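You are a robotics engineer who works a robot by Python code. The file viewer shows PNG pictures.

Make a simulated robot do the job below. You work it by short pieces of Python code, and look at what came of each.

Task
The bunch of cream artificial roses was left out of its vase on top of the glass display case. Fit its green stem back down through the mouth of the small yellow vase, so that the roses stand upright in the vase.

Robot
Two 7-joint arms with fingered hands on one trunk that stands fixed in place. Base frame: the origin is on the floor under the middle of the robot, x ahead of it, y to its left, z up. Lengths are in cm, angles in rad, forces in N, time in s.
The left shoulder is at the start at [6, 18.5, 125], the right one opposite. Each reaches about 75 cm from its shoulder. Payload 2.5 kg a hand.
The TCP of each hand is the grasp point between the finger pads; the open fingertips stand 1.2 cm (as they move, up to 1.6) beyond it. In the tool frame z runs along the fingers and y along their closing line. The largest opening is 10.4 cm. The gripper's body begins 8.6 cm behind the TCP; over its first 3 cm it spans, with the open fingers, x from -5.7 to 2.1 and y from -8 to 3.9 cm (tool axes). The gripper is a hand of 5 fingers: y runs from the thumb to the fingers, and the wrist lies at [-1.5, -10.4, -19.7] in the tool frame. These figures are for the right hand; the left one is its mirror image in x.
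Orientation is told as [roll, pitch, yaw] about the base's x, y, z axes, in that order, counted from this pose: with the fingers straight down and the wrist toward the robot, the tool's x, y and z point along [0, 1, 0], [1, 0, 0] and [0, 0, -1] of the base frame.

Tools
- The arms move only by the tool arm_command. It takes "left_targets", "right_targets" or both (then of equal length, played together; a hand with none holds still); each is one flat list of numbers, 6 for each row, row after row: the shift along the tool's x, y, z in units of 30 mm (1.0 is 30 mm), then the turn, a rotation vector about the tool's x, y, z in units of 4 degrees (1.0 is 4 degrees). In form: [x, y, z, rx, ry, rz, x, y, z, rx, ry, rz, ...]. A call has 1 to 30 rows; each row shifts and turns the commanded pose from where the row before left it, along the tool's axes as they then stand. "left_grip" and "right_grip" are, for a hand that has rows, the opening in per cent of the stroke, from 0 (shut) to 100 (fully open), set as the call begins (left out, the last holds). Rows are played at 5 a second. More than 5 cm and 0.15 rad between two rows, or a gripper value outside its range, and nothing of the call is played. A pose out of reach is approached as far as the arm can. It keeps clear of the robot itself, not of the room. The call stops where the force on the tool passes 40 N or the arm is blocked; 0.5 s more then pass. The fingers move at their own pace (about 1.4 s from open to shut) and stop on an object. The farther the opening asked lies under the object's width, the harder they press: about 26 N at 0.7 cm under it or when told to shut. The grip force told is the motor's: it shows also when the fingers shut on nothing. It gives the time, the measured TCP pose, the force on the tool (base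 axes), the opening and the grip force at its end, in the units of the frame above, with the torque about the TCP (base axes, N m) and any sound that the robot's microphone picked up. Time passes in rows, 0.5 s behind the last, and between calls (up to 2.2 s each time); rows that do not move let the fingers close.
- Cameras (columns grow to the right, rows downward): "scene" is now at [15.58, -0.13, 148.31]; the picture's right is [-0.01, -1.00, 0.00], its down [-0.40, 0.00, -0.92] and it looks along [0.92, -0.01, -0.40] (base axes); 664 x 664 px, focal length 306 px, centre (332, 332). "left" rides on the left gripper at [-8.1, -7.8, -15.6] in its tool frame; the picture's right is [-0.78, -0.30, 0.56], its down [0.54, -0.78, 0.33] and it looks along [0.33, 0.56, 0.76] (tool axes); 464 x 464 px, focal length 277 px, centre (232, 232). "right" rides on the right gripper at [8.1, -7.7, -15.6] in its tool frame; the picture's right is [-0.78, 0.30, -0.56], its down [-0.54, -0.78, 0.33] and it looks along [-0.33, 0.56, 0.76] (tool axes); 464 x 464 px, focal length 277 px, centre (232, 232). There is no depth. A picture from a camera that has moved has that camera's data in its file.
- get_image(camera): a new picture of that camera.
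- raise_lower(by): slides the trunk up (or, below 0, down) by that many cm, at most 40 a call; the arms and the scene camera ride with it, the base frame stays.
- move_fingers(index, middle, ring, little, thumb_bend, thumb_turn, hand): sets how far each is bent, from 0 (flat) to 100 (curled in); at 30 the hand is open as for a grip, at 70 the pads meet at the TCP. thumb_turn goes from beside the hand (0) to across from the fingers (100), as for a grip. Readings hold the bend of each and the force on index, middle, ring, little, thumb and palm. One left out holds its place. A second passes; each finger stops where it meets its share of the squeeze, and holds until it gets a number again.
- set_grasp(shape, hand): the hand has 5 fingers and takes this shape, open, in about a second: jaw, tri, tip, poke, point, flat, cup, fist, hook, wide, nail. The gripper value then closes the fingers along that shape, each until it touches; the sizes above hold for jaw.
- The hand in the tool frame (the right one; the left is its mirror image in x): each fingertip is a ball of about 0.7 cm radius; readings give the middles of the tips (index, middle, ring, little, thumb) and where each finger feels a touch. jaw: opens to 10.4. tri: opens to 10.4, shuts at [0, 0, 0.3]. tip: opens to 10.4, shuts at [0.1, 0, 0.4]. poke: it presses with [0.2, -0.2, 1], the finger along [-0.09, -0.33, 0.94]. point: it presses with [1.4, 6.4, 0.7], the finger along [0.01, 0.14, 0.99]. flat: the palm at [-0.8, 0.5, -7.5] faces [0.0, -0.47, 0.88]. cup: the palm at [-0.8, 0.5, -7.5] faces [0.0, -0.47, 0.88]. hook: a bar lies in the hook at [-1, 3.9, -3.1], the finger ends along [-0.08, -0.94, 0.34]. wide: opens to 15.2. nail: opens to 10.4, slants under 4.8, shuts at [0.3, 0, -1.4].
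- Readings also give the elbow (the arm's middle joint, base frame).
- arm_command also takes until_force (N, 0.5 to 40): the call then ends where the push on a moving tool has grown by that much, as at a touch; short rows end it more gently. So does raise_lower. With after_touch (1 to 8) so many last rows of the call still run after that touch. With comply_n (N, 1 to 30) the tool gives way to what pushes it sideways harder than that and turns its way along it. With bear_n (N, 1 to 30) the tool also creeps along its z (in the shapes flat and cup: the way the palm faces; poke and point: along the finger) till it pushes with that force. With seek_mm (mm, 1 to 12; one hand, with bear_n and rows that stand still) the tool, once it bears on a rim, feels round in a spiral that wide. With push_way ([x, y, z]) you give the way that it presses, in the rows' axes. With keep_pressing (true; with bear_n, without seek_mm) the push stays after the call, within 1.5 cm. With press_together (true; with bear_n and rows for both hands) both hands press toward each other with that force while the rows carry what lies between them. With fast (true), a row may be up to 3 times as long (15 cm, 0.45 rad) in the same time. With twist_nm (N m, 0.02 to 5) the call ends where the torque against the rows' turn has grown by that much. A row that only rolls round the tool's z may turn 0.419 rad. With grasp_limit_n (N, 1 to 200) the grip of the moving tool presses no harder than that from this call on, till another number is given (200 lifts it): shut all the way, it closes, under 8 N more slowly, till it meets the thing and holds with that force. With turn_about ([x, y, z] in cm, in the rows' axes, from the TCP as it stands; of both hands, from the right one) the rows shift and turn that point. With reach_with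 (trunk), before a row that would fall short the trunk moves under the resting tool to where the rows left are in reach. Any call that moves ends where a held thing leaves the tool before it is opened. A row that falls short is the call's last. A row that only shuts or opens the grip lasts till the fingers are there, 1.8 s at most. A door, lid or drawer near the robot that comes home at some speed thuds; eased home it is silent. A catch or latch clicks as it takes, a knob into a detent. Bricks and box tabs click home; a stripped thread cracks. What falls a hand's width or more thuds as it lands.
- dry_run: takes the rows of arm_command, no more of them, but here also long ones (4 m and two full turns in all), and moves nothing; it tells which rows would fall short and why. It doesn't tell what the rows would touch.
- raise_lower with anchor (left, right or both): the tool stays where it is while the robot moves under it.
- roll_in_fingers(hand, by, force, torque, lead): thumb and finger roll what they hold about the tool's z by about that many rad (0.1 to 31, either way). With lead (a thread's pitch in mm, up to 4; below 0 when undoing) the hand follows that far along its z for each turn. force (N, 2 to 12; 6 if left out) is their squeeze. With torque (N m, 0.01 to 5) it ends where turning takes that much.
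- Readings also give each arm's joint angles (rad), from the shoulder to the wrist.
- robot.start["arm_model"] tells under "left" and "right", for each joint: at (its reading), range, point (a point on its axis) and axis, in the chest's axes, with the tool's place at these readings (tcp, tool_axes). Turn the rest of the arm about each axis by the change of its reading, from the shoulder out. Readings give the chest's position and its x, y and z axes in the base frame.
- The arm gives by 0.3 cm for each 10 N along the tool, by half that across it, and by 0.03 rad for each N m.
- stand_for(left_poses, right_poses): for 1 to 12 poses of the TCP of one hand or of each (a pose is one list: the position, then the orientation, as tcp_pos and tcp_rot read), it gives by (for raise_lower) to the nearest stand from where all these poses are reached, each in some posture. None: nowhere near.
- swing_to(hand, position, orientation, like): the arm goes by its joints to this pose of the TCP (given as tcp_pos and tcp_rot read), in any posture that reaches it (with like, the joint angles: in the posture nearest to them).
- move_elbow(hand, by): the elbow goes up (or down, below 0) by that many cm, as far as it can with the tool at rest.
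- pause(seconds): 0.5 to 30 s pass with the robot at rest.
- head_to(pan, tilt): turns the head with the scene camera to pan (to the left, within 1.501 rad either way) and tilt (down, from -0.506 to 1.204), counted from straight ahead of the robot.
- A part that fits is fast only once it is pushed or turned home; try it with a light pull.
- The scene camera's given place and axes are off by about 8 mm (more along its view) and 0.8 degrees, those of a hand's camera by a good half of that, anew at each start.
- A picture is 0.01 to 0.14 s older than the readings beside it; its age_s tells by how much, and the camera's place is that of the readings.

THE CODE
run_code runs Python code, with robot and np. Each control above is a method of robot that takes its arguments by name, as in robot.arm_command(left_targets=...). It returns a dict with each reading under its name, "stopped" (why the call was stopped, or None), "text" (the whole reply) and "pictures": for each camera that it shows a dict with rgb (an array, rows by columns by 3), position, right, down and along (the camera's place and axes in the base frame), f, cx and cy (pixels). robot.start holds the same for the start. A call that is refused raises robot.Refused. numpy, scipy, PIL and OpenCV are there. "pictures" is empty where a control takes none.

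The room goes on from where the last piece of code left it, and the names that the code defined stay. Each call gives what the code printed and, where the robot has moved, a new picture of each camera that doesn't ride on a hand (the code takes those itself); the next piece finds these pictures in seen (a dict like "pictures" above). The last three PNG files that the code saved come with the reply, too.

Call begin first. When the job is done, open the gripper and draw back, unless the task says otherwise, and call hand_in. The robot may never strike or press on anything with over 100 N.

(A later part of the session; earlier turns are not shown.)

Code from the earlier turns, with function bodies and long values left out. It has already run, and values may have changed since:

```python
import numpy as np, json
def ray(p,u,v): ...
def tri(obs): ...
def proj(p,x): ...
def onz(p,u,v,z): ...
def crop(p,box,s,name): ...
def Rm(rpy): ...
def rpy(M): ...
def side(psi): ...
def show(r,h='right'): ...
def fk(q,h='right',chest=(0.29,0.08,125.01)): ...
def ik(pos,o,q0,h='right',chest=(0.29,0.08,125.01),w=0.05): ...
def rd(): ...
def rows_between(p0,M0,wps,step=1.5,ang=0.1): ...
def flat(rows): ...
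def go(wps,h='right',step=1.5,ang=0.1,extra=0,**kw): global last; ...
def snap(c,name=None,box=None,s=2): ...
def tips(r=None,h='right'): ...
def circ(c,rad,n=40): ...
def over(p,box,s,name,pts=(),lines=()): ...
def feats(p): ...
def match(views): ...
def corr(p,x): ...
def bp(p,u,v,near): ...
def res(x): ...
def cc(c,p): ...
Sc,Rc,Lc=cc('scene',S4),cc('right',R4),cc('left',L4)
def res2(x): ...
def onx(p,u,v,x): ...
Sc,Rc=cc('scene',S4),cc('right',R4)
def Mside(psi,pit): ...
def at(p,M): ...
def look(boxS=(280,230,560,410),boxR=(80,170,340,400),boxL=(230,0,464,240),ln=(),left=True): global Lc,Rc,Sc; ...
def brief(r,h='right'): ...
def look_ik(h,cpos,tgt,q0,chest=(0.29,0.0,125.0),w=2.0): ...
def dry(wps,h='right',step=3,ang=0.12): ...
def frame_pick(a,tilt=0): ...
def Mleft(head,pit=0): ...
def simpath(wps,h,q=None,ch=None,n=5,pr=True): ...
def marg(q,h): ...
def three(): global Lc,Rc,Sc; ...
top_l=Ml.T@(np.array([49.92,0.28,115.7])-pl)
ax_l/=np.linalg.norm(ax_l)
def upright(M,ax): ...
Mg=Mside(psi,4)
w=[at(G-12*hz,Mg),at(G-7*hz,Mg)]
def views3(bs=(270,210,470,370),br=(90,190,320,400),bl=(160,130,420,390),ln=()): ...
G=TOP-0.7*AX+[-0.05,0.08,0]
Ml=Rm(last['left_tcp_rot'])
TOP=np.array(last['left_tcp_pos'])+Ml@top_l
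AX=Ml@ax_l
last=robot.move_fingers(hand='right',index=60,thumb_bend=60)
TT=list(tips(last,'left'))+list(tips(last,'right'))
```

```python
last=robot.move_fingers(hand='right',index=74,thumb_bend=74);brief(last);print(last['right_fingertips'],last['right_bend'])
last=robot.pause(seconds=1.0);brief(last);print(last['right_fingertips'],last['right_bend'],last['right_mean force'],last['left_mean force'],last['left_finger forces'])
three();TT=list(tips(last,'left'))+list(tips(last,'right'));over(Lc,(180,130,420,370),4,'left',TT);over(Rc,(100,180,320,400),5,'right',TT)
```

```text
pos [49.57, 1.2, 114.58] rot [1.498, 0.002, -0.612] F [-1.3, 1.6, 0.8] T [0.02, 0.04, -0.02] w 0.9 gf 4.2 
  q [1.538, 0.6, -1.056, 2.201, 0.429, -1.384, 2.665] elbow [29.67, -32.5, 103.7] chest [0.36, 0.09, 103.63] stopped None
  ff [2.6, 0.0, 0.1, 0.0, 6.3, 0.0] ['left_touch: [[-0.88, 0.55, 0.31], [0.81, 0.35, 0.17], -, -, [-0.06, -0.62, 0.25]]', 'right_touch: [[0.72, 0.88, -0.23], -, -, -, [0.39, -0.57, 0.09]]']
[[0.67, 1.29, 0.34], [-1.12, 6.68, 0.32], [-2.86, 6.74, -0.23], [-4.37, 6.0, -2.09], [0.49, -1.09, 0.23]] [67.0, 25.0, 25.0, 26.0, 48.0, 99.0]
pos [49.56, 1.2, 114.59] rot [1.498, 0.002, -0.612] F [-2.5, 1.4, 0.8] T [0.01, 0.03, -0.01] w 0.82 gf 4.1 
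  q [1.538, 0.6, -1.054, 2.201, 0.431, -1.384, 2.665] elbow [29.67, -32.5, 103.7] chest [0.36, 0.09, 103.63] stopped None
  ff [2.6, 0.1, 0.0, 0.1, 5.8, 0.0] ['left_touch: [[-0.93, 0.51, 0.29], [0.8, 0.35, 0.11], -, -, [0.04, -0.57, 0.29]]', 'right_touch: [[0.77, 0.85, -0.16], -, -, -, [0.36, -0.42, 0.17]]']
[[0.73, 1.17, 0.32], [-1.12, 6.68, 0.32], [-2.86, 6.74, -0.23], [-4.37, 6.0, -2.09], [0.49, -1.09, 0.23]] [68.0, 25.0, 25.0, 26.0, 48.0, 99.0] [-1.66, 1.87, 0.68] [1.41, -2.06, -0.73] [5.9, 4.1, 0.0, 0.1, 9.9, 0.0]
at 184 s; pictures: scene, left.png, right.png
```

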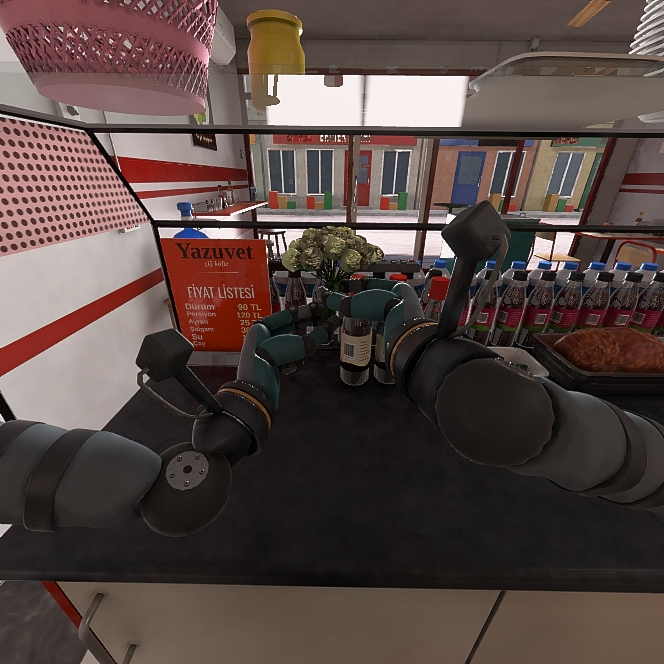

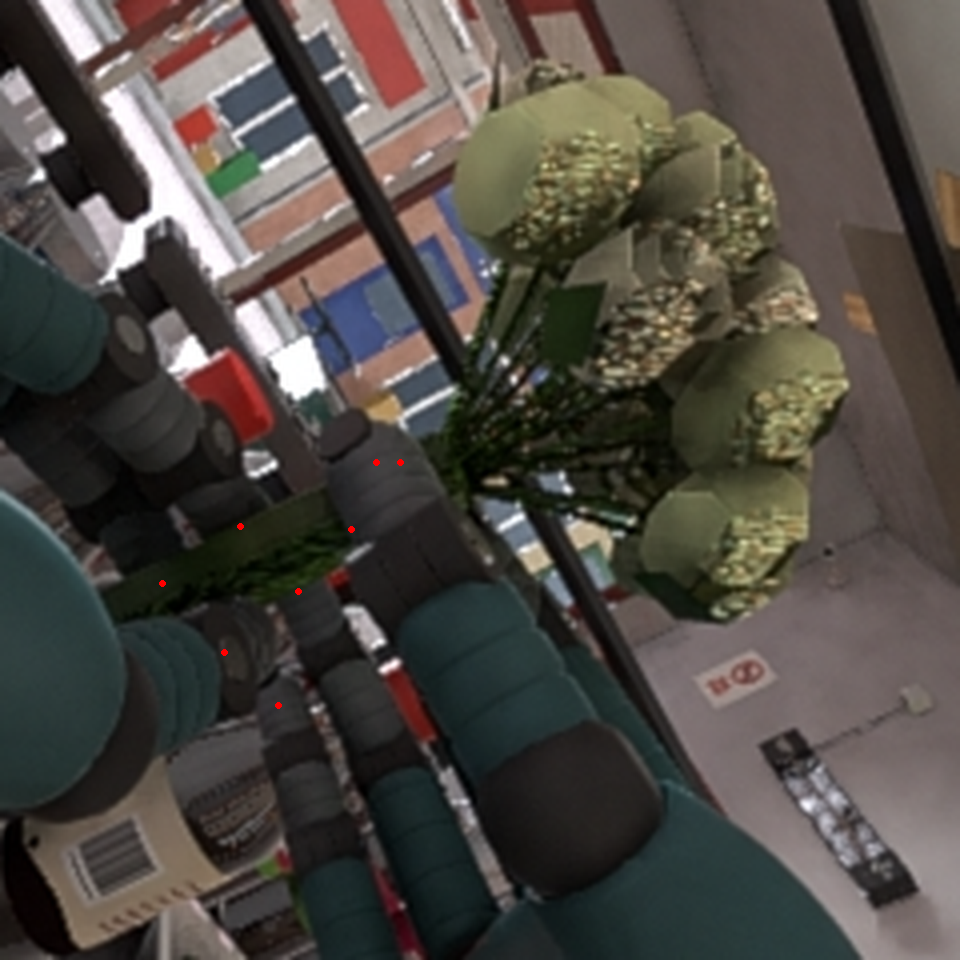

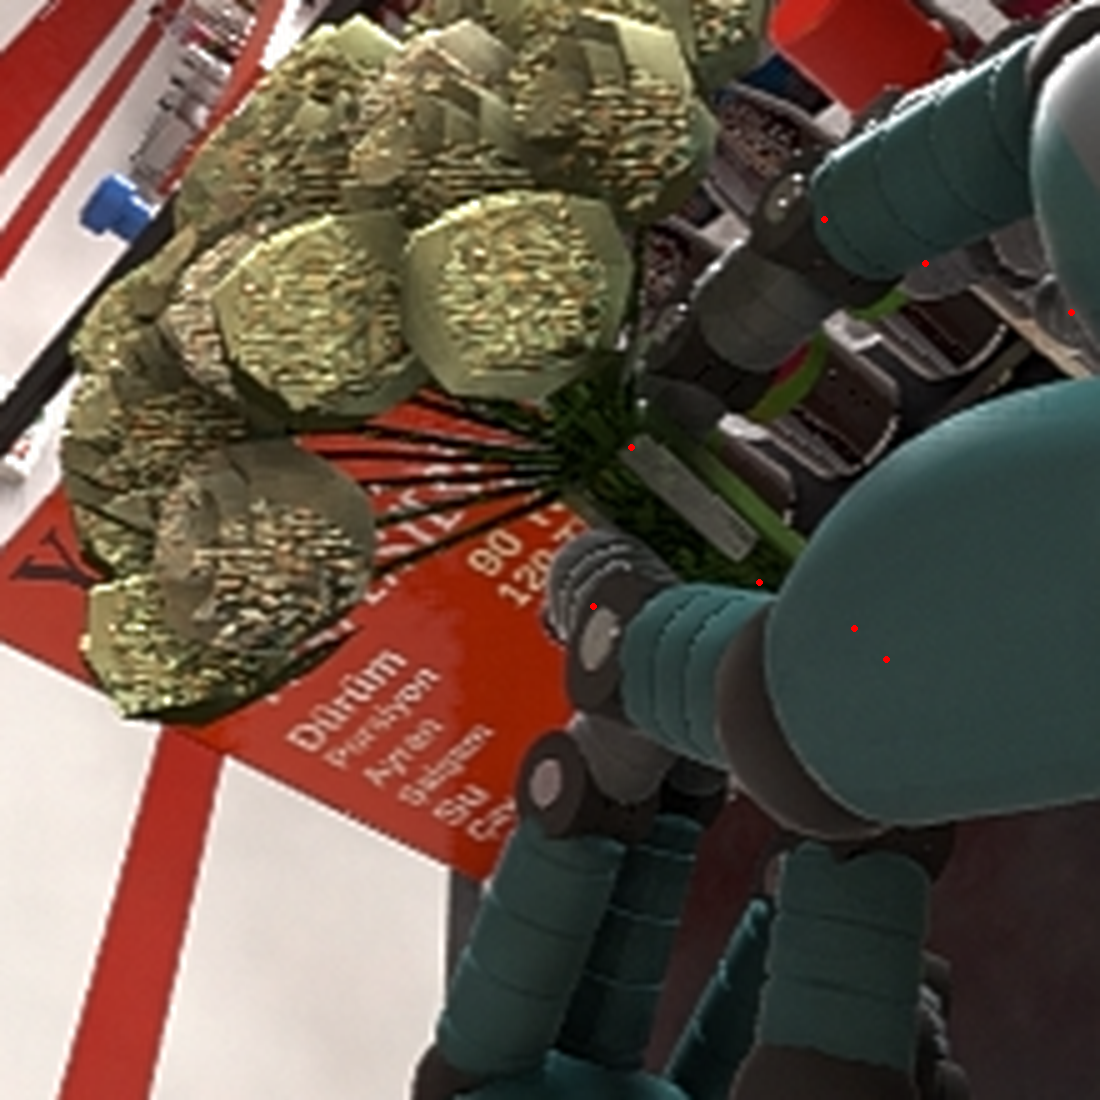

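```python
last=robot.move_fingers(hand='right',index=58,thumb_bend=58);brief(last);print(last['right_fingertips'],last['left_finger forces'])
three();TT=list(tips(last,'left'))+list(tips(last,'right'));over(Lc,(200,190,360,330),7,'left',TT);over(Rc,(140,220,300,380),6,'right',TT);over(Sc,(270,220,400,350),7,'scene',TT)
```

```text
pos [49.7, 0.89, 114.53] rot [1.498, 0.002, -0.618] F [0.3, 1.2, -0.9] T [0.01, -0.03, -0.02] w 2.88 gf 0.0 
  q [1.536, 0.604, -1.056, 2.199, 0.429, -1.384, 2.665] elbow [29.35, -32.41, 103.51] chest [0.36, 0.09, 103.63] stopped None
  ff [0.0, 0.0, 0.0, 0.1, 0.0, 0.0] ['left_touch: [[-0.95, 0.3, 0.37], [0.74, 0.29, 0.22], -, -, [0.0, -0.63, 0.26]]']
[[0.76, 2.19, 0.35], [-1.12, 6.68, 0.32], [-2.86, 6.74, -0.23], [-4.37, 6.0, -2.09], [0.31, -2.16, 0.35]] [4.9, 4.7, 0.0, 0.1, 9.9, 0.0]
at 185 s; pictures: scene, left.png, right.png, scene.png
```

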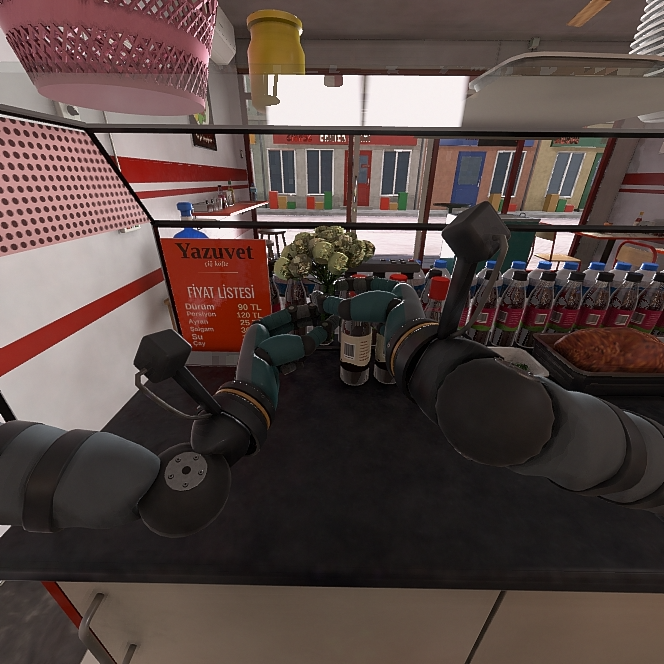

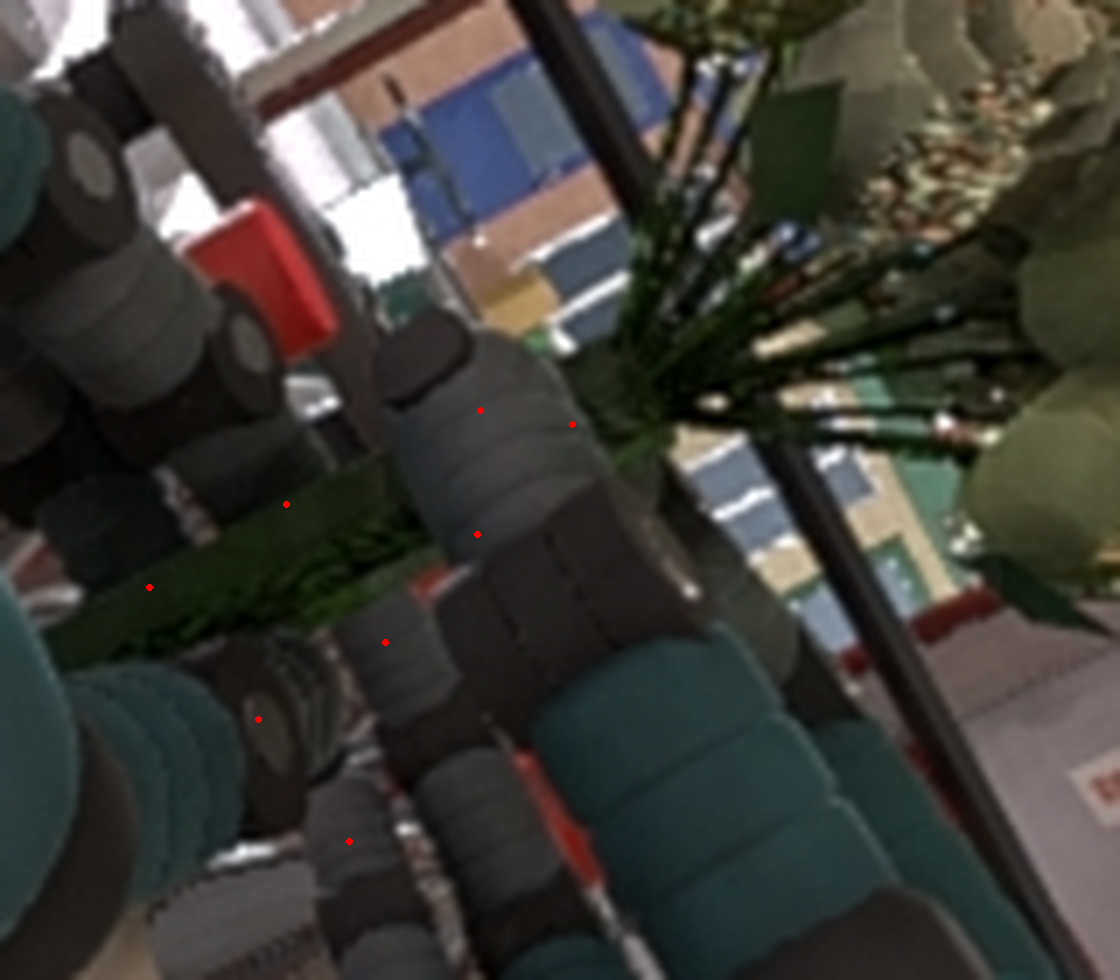

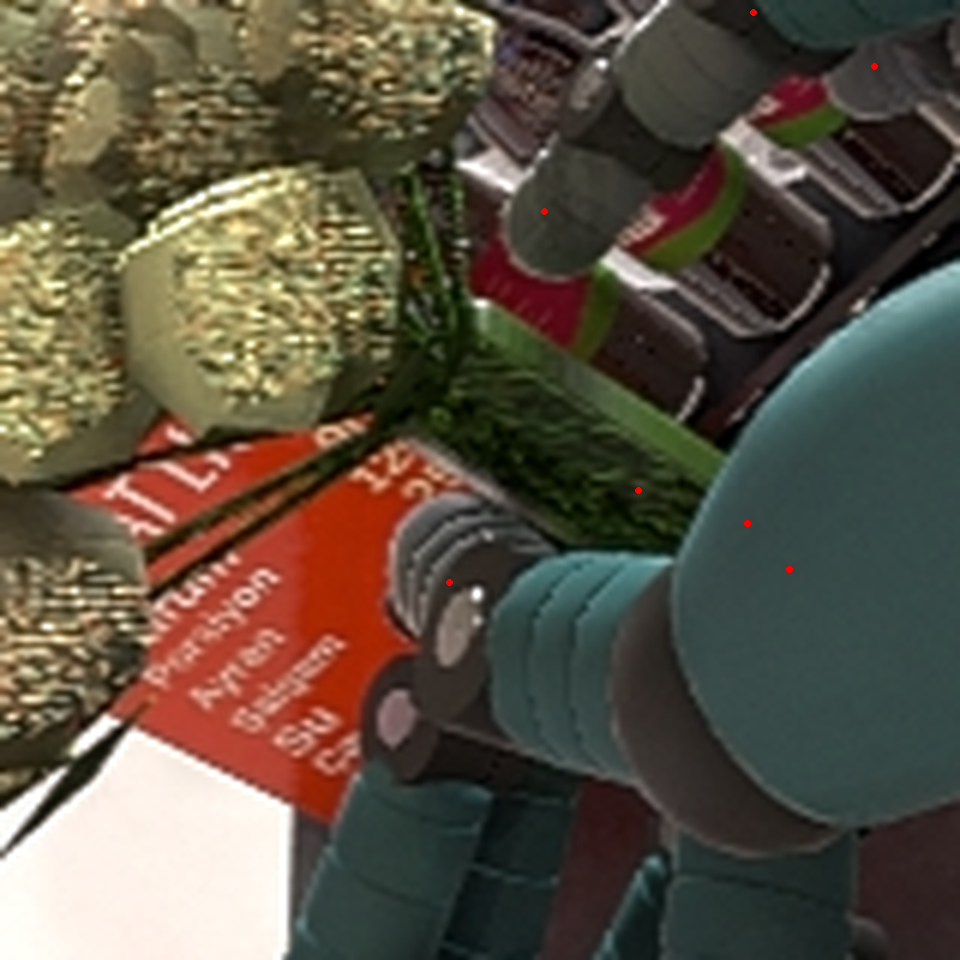

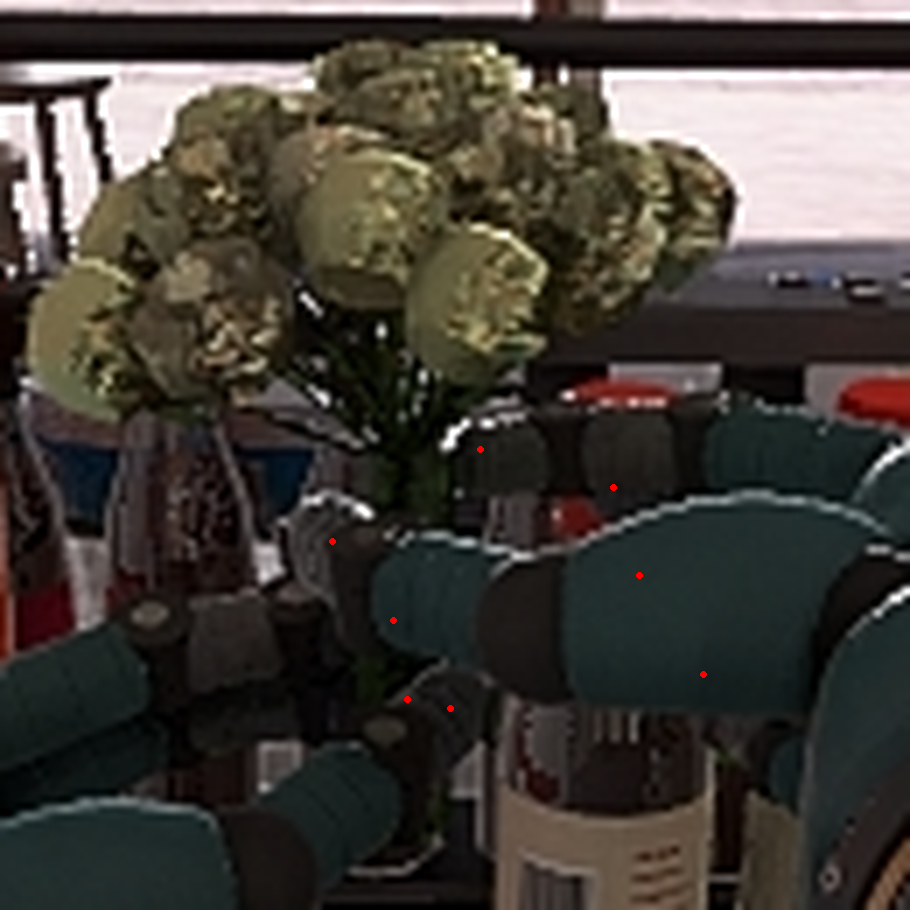

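```python
last=robot.arm_command(right_targets=[0,-0.05/3,-0.15/3,0,0,0]*2+[0]*6*2,grasp_limit_n=24);brief(last)
last=robot.move_fingers(hand='right',index=76,thumb_bend=70)
last=robot.pause(seconds=1.0);brief(last);print(last['right_fingertips'],last['right_bend'],last['right_mean force'],last['left_mean force'],last['left_finger forces'])
three();TT=list(tips(last,'left'))+list(tips(last,'right'));over(Lc,(180,130,420,370),4,'left',TT);over(Rc,(100,180,320,400),5,'right',TT)
```

```text
pos [49.42, 0.82, 114.56] rot [1.498, 0.002, -0.618] F [1.0, -0.1, -0.1] T [0.0, 0.03, 0.01] w 3.11 gf 0.0 
  q [1.536, 0.613, -1.049, 2.215, 0.436, -1.389, 2.665] elbow [29.25, -32.78, 104.01] chest [0.36, 0.08, 103.63] stopped None
  ff [0.1, 0.0, 0.0, 0.0, 0.0, 0.1] ['left_touch: [[-0.88, 0.42, 0.3], [0.9, 0.3, 0.2], -, -, [-0.02, -0.55, 0.26]]']
pos [49.46, 0.67, 114.6] rot [1.498, 0.004, -0.614] F [-2.0, 1.4, 2.4] T [0.01, 0.06, 0.09] w 0.77 gf 7.7 
  q [1.536, 0.613, -1.047, 2.213, 0.44, -1.389, 2.665] elbow [29.25, -32.78, 104.01] chest [0.36, 0.09, 103.63] stopped None
  ff [6.6, 0.0, 0.1, 0.0, 8.8, 0.0] ['left_touch: [[-0.9, 0.53, 0.19], [0.8, 0.42, 0.05], -, -, [0.04, -0.49, 0.25]]', 'right_touch: [[0.67, 0.68, 0.0], -, -, -, [0.19, -0.6, 0.6]]']
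[[0.7, 1.17, 0.15], [-1.12, 6.68, 0.32], [-2.86, 6.74, -0.23], [-4.37, 6.0, -2.09], [0.16, -1.15, 0.44]] [70.0, 25.0, 25.0, 26.0, 71.0, 100.0] [-1.67, 1.57, 1.85] [1.46, -1.8, -1.85] [6.0, 5.5, 0.1, 0.0, 10.0, 0.0]
at 189 s; pictures: scene, left.png, right.png
```

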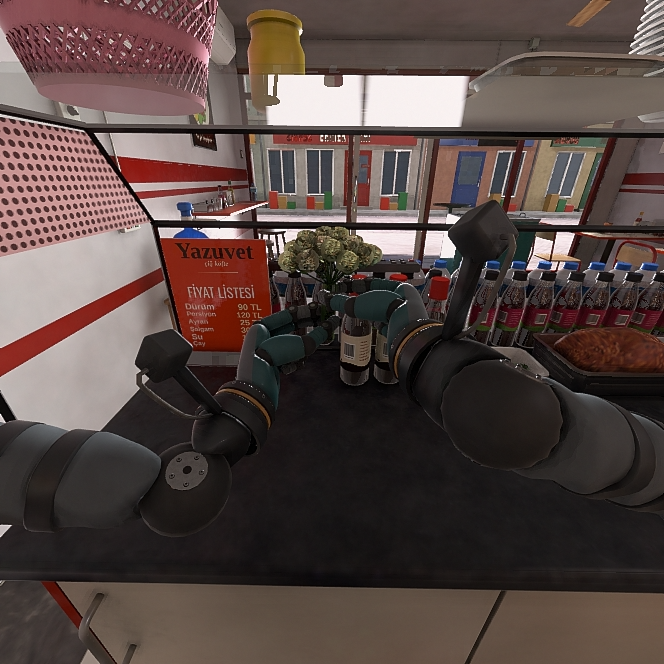

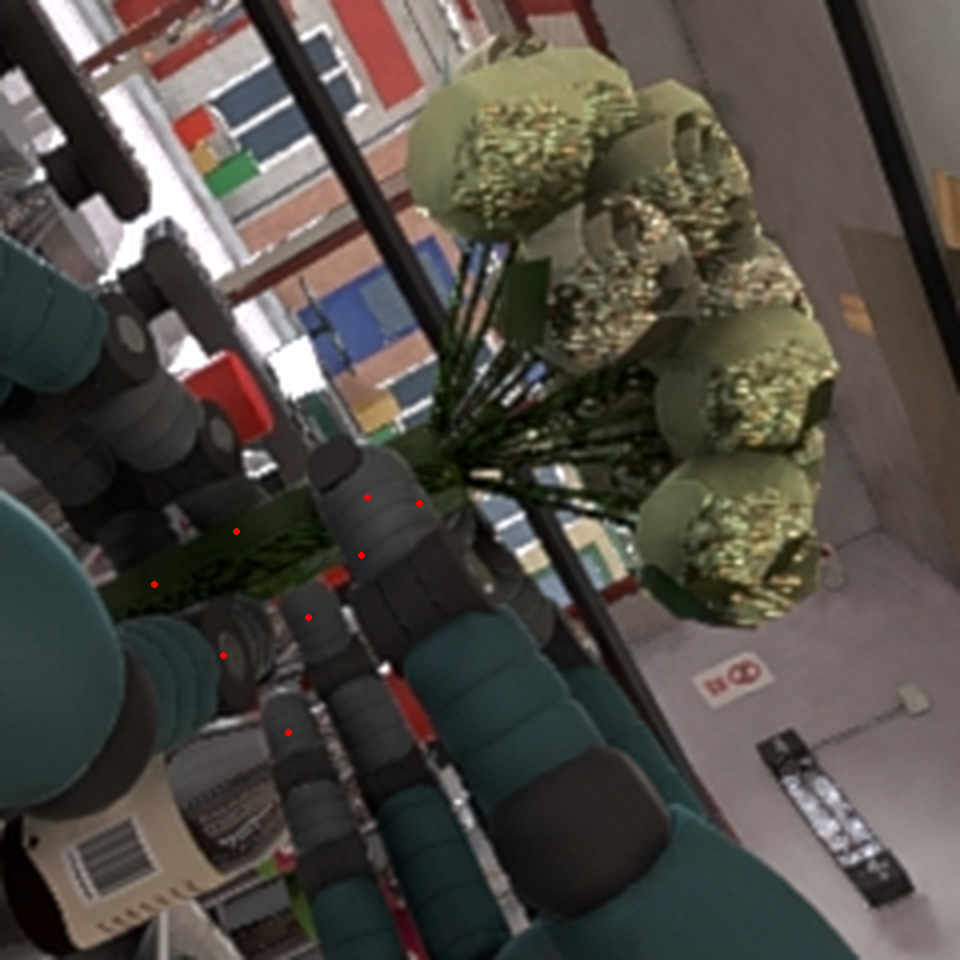

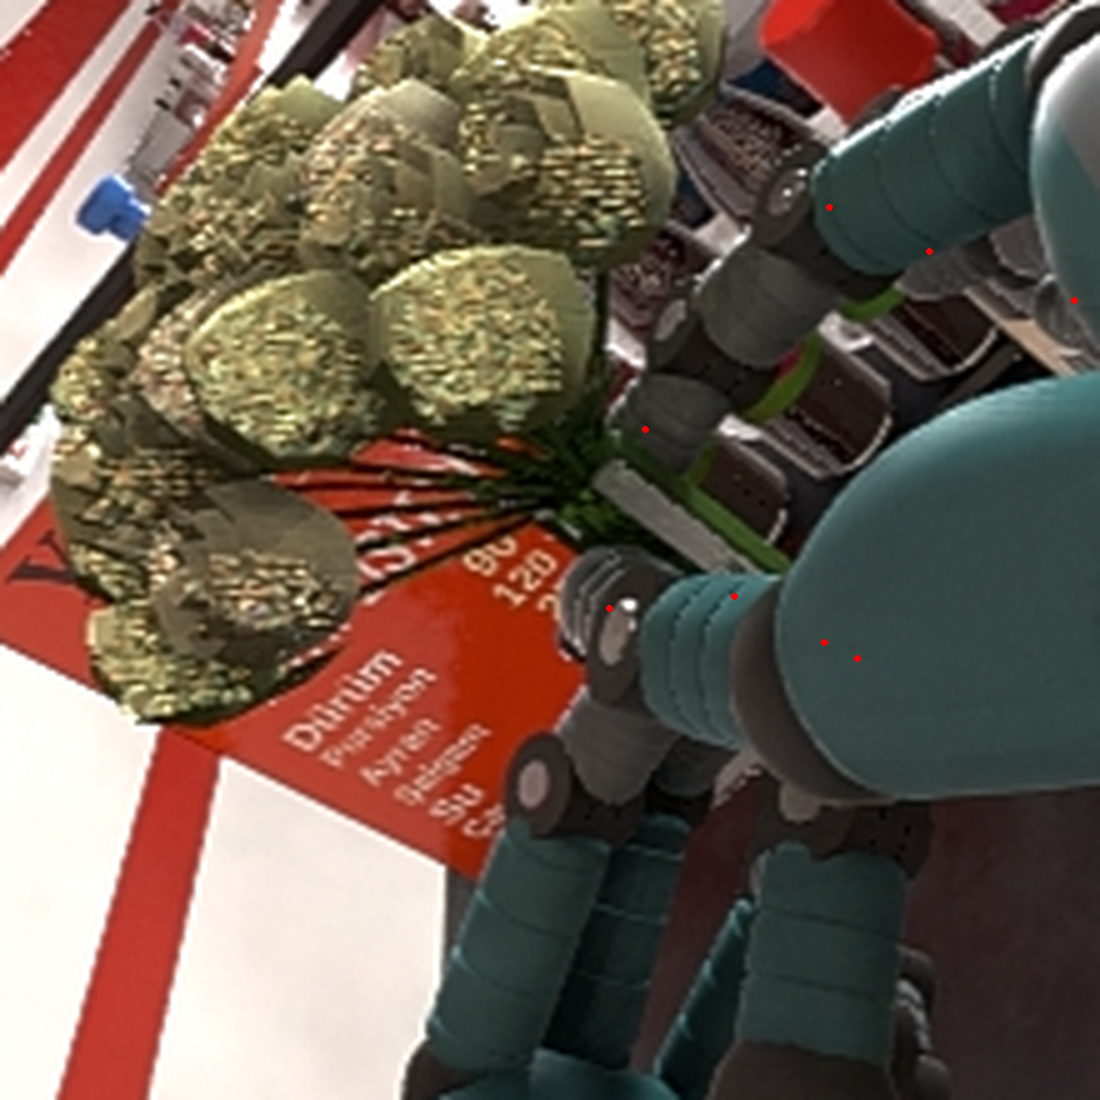

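```python
last=robot.move_fingers(hand='right',index=60,thumb_bend=61);print(last['right_fingertips'],last['right_bend'],last['right_finger forces'])
for tt in (100,94):
    last=robot.move_fingers(hand='right',thumb_turn=tt);print(tt,last['right_fingertips'][0],last['right_fingertips'][4],last['right_bend'],last['right_finger forces'],last['left_finger forces'])
```

```text
[[0.56, 2.03, 0.41], [-1.12, 6.68, 0.32], [-2.86, 6.74, -0.23], [-4.37, 6.0, -2.09], [-0.19, -1.99, 0.29]] [60.0, 25.0, 25.0, 26.0, 47.0, 100.0] [0.1, 0.1, 0.0, 0.0, 0.0, 0.1]
100 [0.56, 2.03, 0.41] [-0.05, -2.06, 0.32] [59.0, 25.0, 25.0, 26.0, 48.0, 100.0] [0.1, 0.1, 0.0, 0.0, 0.0, 0.0] [4.8, 4.6, 0.1, 0.0, 10.0, 0.0]
94 [0.56, 2.03, 0.41] [0.75, -2.01, 0.33] [59.0, 25.0, 25.0, 26.0, 49.0, 96.0] [0.0, 0.0, 0.0, 0.0, 0.0, 0.0] [4.8, 4.5, 0.0, 0.0, 10.0, 0.0]
at 192 s; pictures: scene
```

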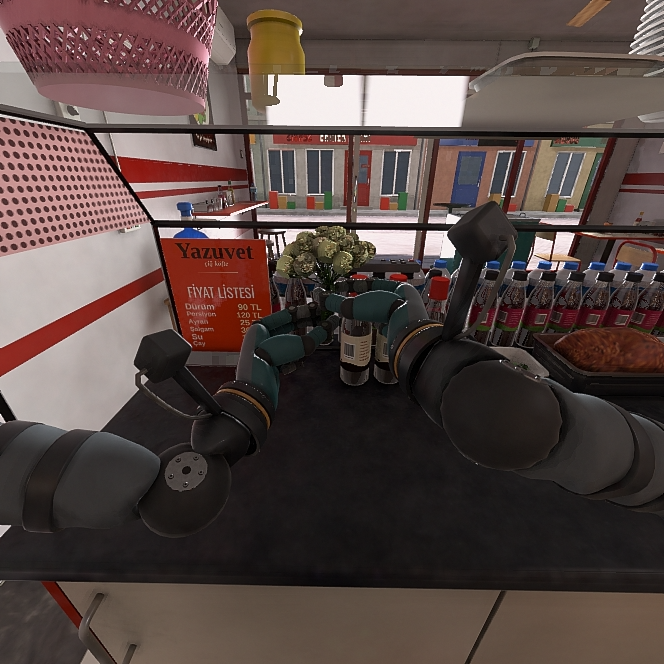

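```python
last=robot.arm_command(right_targets=[-0.08/3,0,0.04/3,0,0,0]*2+[0]*6*2)
last=robot.move_fingers(hand='right',index=76,thumb_bend=69,thumb_turn=94)
last=robot.pause(seconds=1.0);brief(last);print(last['right_fingertips'],last['right_bend'],last['right_mean force'],last['left_mean force'],last['left_finger forces'])
three();TT=list(tips(last,'left'))+list(tips(last,'right'));over(Lc,(180,130,420,370),4,'left',TT);over(Rc,(100,180,320,400),5,'right',TT)
```

```text
pos [49.51, 0.92, 114.42] rot [1.496, 0.001, -0.614] F [-0.2, 1.1, -0.4] T [-0.03, 0.01, 0.06] w 0.62 gf 8.8 
  q [1.531, 0.609, -1.052, 2.213, 0.429, -1.388, 2.667] elbow [29.12, -32.74, 103.69] chest [0.36, 0.09, 103.63] stopped None
  ff [8.1, 0.0, 0.0, 0.0, 9.1, 0.0] ['left_touch: [[-0.88, 0.69, 0.08], [0.74, 0.4, -0.02], -, -, [0.05, -0.64, 0.3]]', 'right_touch: [[0.56, 0.46, 0.06], -, -, -, [0.62, -0.71, 0.56]]']
[[0.5, 0.9, 0.17], [-1.12, 6.68, 0.32], [-2.86, 6.74, -0.23], [-4.37, 6.0, -2.09], [0.77, -1.2, 0.49]] [71.0, 25.0, 25.0, 26.0, 71.0, 98.0] [-0.22, 1.13, 0.21] [0.52, -0.81, -0.52] [5.7, 4.7, 0.1, 0.0, 10.2, 0.0]
at 195 s; pictures: scene, left.png, right.png
```

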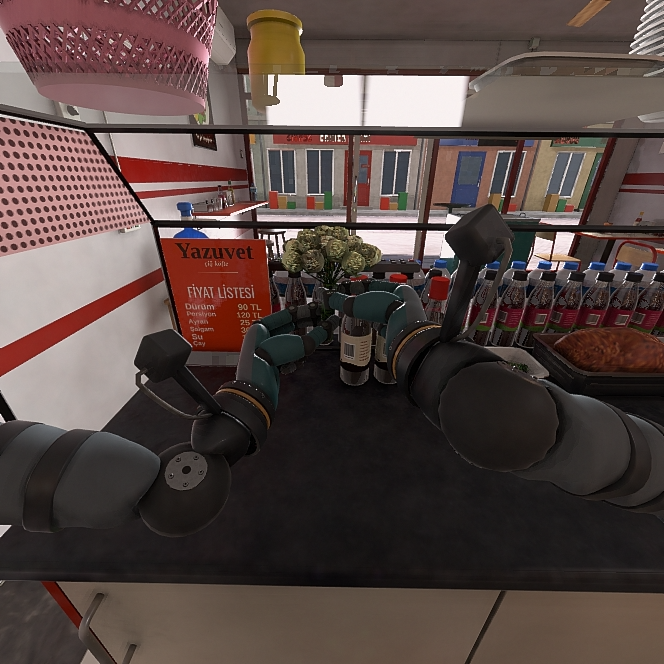

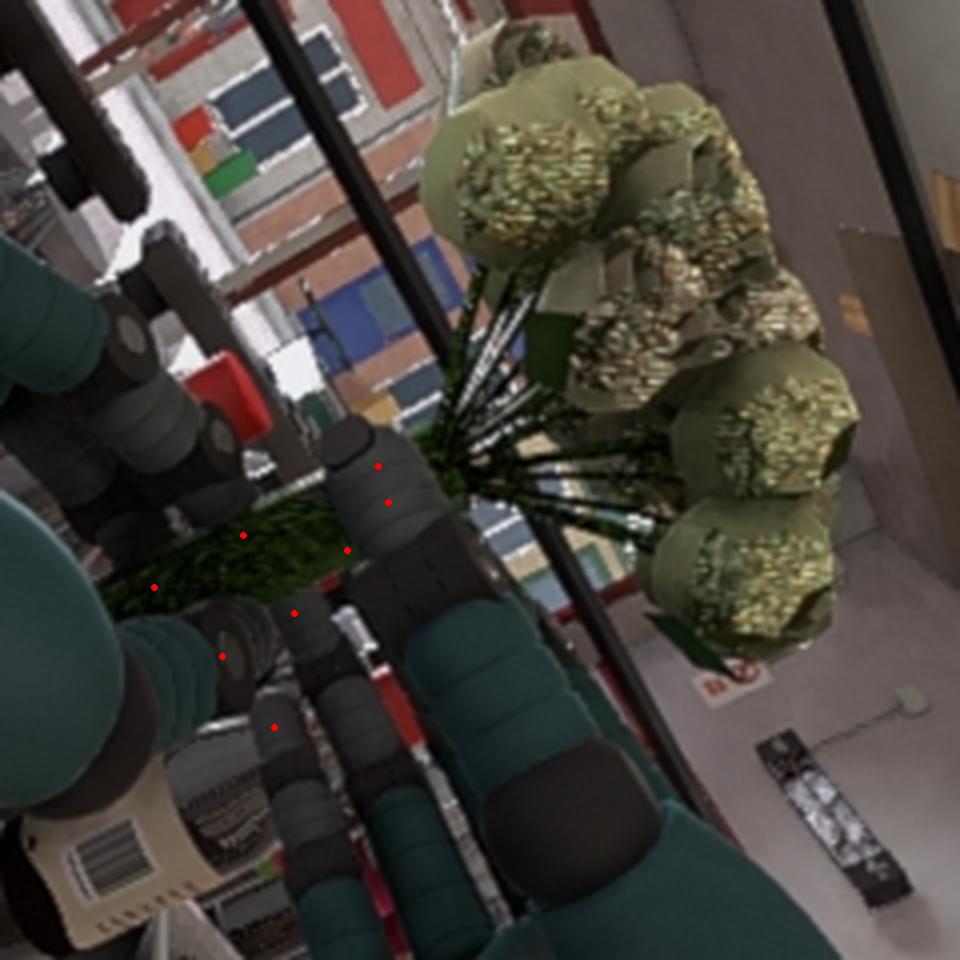

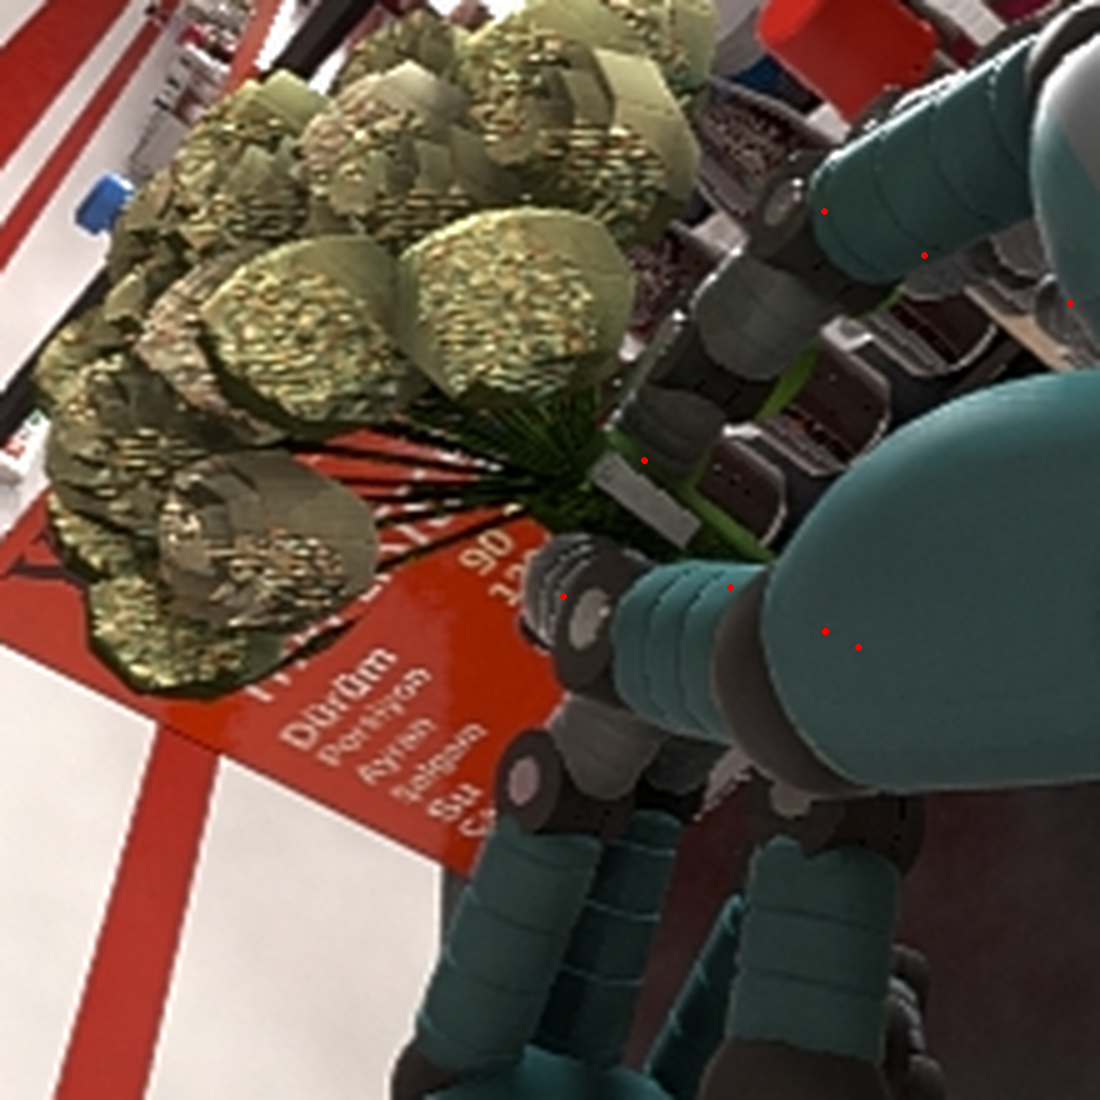

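```python
last=robot.arm_command(left_targets=[0]*6*4,grasp_limit_n=3);brief(last);print(last['left_finger forces'],last['right_fingertips'][0],last['right_fingertips'][4])
if min(last['right_finger forces'][0],last['right_finger forces'][4])>4:
    last=robot.arm_command(left_targets=[0]*6*8,left_grip=24);brief(last);print(last['left_finger forces'],last['left_gripper_width'],last['right_fingertips'][0],last['right_fingertips'][4])
three();TT=list(tips(last,'left'))+list(tips(last,'right'));over(Lc,(180,130,420,370),4,'left',TT);over(Rc,(100,180,320,400),5,'right',TT);over(Sc,(270,220,400,350),7,'scene',TT)
```

```text
pos [49.51, 0.88, 114.42] rot [1.496, 0.001, -0.614] F [-0.8, -0.1, 0.8] T [0.01, -0.01, 0.03] w 0.53 gf 8.0 
  q [1.531, 0.609, -1.052, 2.213, 0.429, -1.389, 2.667] elbow [29.12, -32.74, 103.69] chest [0.36, 0.09, 103.63] stopped None
  ff [8.3, 0.0, 0.0, 0.0, 8.2, 0.0] ['left_touch: [[-0.88, 0.76, 0.19], [0.76, 0.56, -0.03], -, -, [0.04, -0.82, 0.29]]', 'right_touch: [[0.67, 0.42, 0.1], -, -, -, [0.7, -0.6, 0.38]]']
[1.4, 1.5, 0.0, 0.1, 2.0, 0.0] [0.6, 0.88, 0.14] [0.67, -1.15, 0.32]
pos [49.52, 0.89, 114.41] rot [1.496, 0.001, -0.616] F [-0.7, 0.8, -0.7] T [0.04, -0.03, -0.01] w 0.47 gf 8.3 
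  q [1.531, 0.609, -1.052, 2.213, 0.429, -1.389, 2.667] elbow [29.12, -32.74, 103.69] chest [0.36, 0.09, 103.63] stopped None
  ff [8.1, 0.0, 0.0, 0.0, 8.1, 0.0] ['right_touch: [[0.61, 0.39, 0.08], -, -, -, [0.77, -0.61, 0.26]]']
[0.1, 0.0, 0.1, 0.0, 0.1, 0.1] 2.49 [0.51, 0.78, 0.11] [0.67, -1.15, 0.32]
at 200 s; pictures: scene, left.png, right.png, scene.png
```

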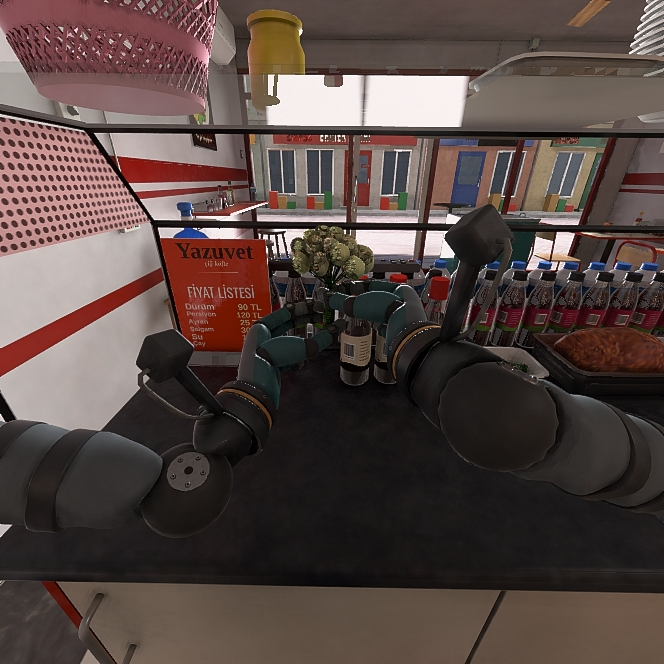

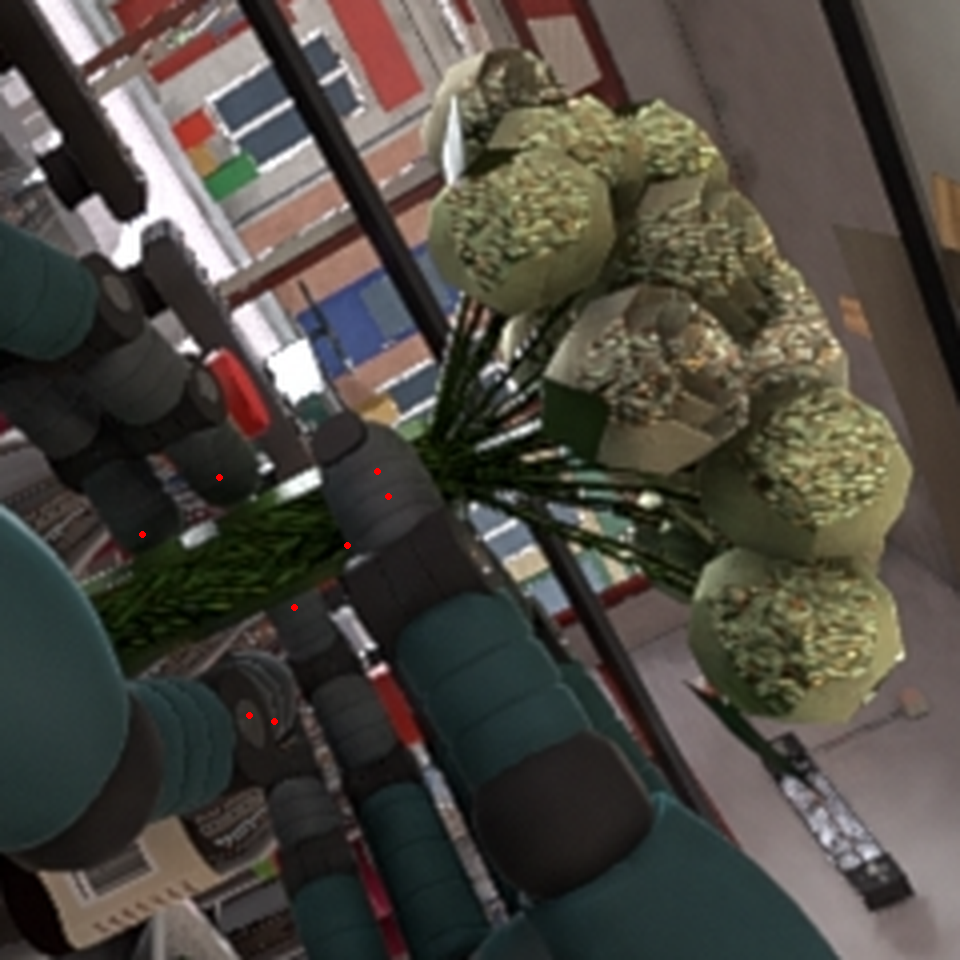

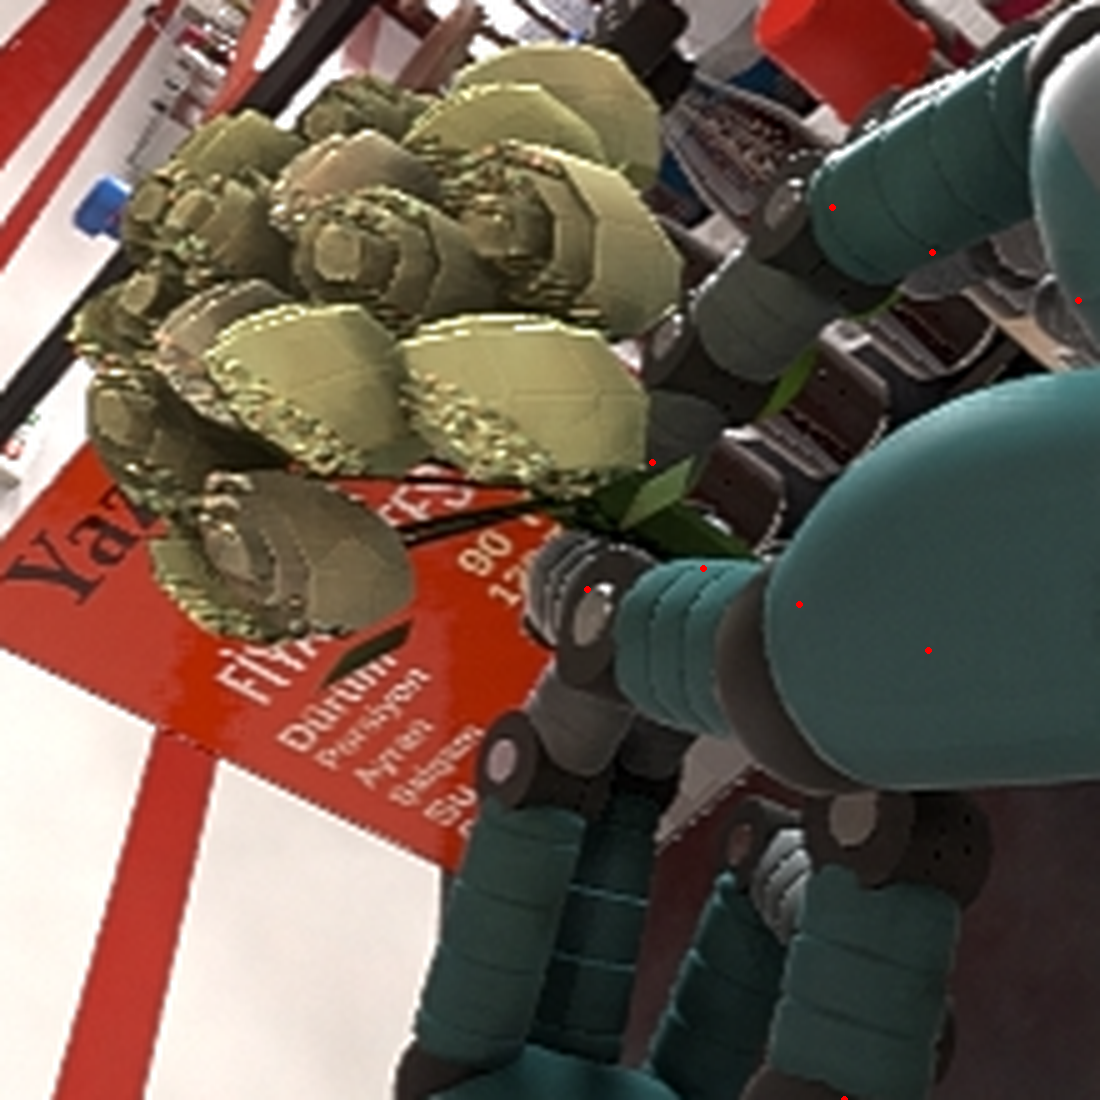

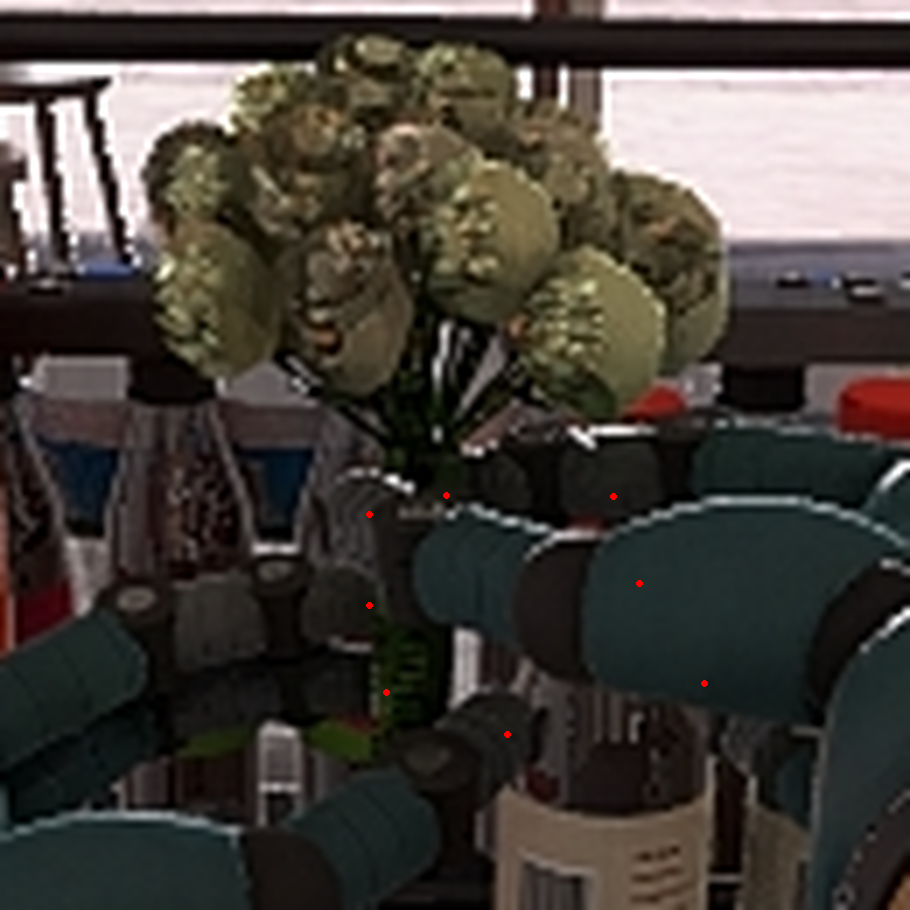

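```python
last=robot.move_fingers(hand='right',index=68,thumb_bend=68);
last=robot.pause(seconds=1.5);brief(last);print(last['right_fingertips'][0],last['right_fingertips'][4],last['right_bend'],last['left_finger forces'])
three();TT=list(tips(last,'left'))+list(tips(last,'right'));over(Lc,(180,130,420,370),4,'left',TT);over(Rc,(100,180,320,400),5,'right',TT);over(Sc,(270,220,400,350),7,'scene',TT)
```

```text
pos [49.53, 0.9, 114.41] rot [1.496, 0.001, -0.616] F [0.4, 0.0, -0.1] T [0.03, -0.01, 0.01] w 1.05 gf 4.3 
  q [1.531, 0.607, -1.052, 2.213, 0.428, -1.389, 2.667] elbow [29.12, -32.74, 103.69] chest [0.36, 0.09, 103.63] stopped None
  ff [4.5, 0.0, 0.1, 0.0, 4.2, 0.0] ['left_touch: [-, -, -, -, [0.03, -1.35, -0.05]]', 'right_touch: [[0.47, 0.5, 0.1], -, -, -, [0.76, -1.07, 0.21]]']
[0.56, 1.0, 0.21] [0.92, -1.53, 0.36] [70.0, 25.0, 25.0, 26.0, 67.0, 96.0] [0.0, 0.1, 0.1, 0.0, 0.6, 0.0]
at 202 s; pictures: scene, left.png, right.png, scene.png
```

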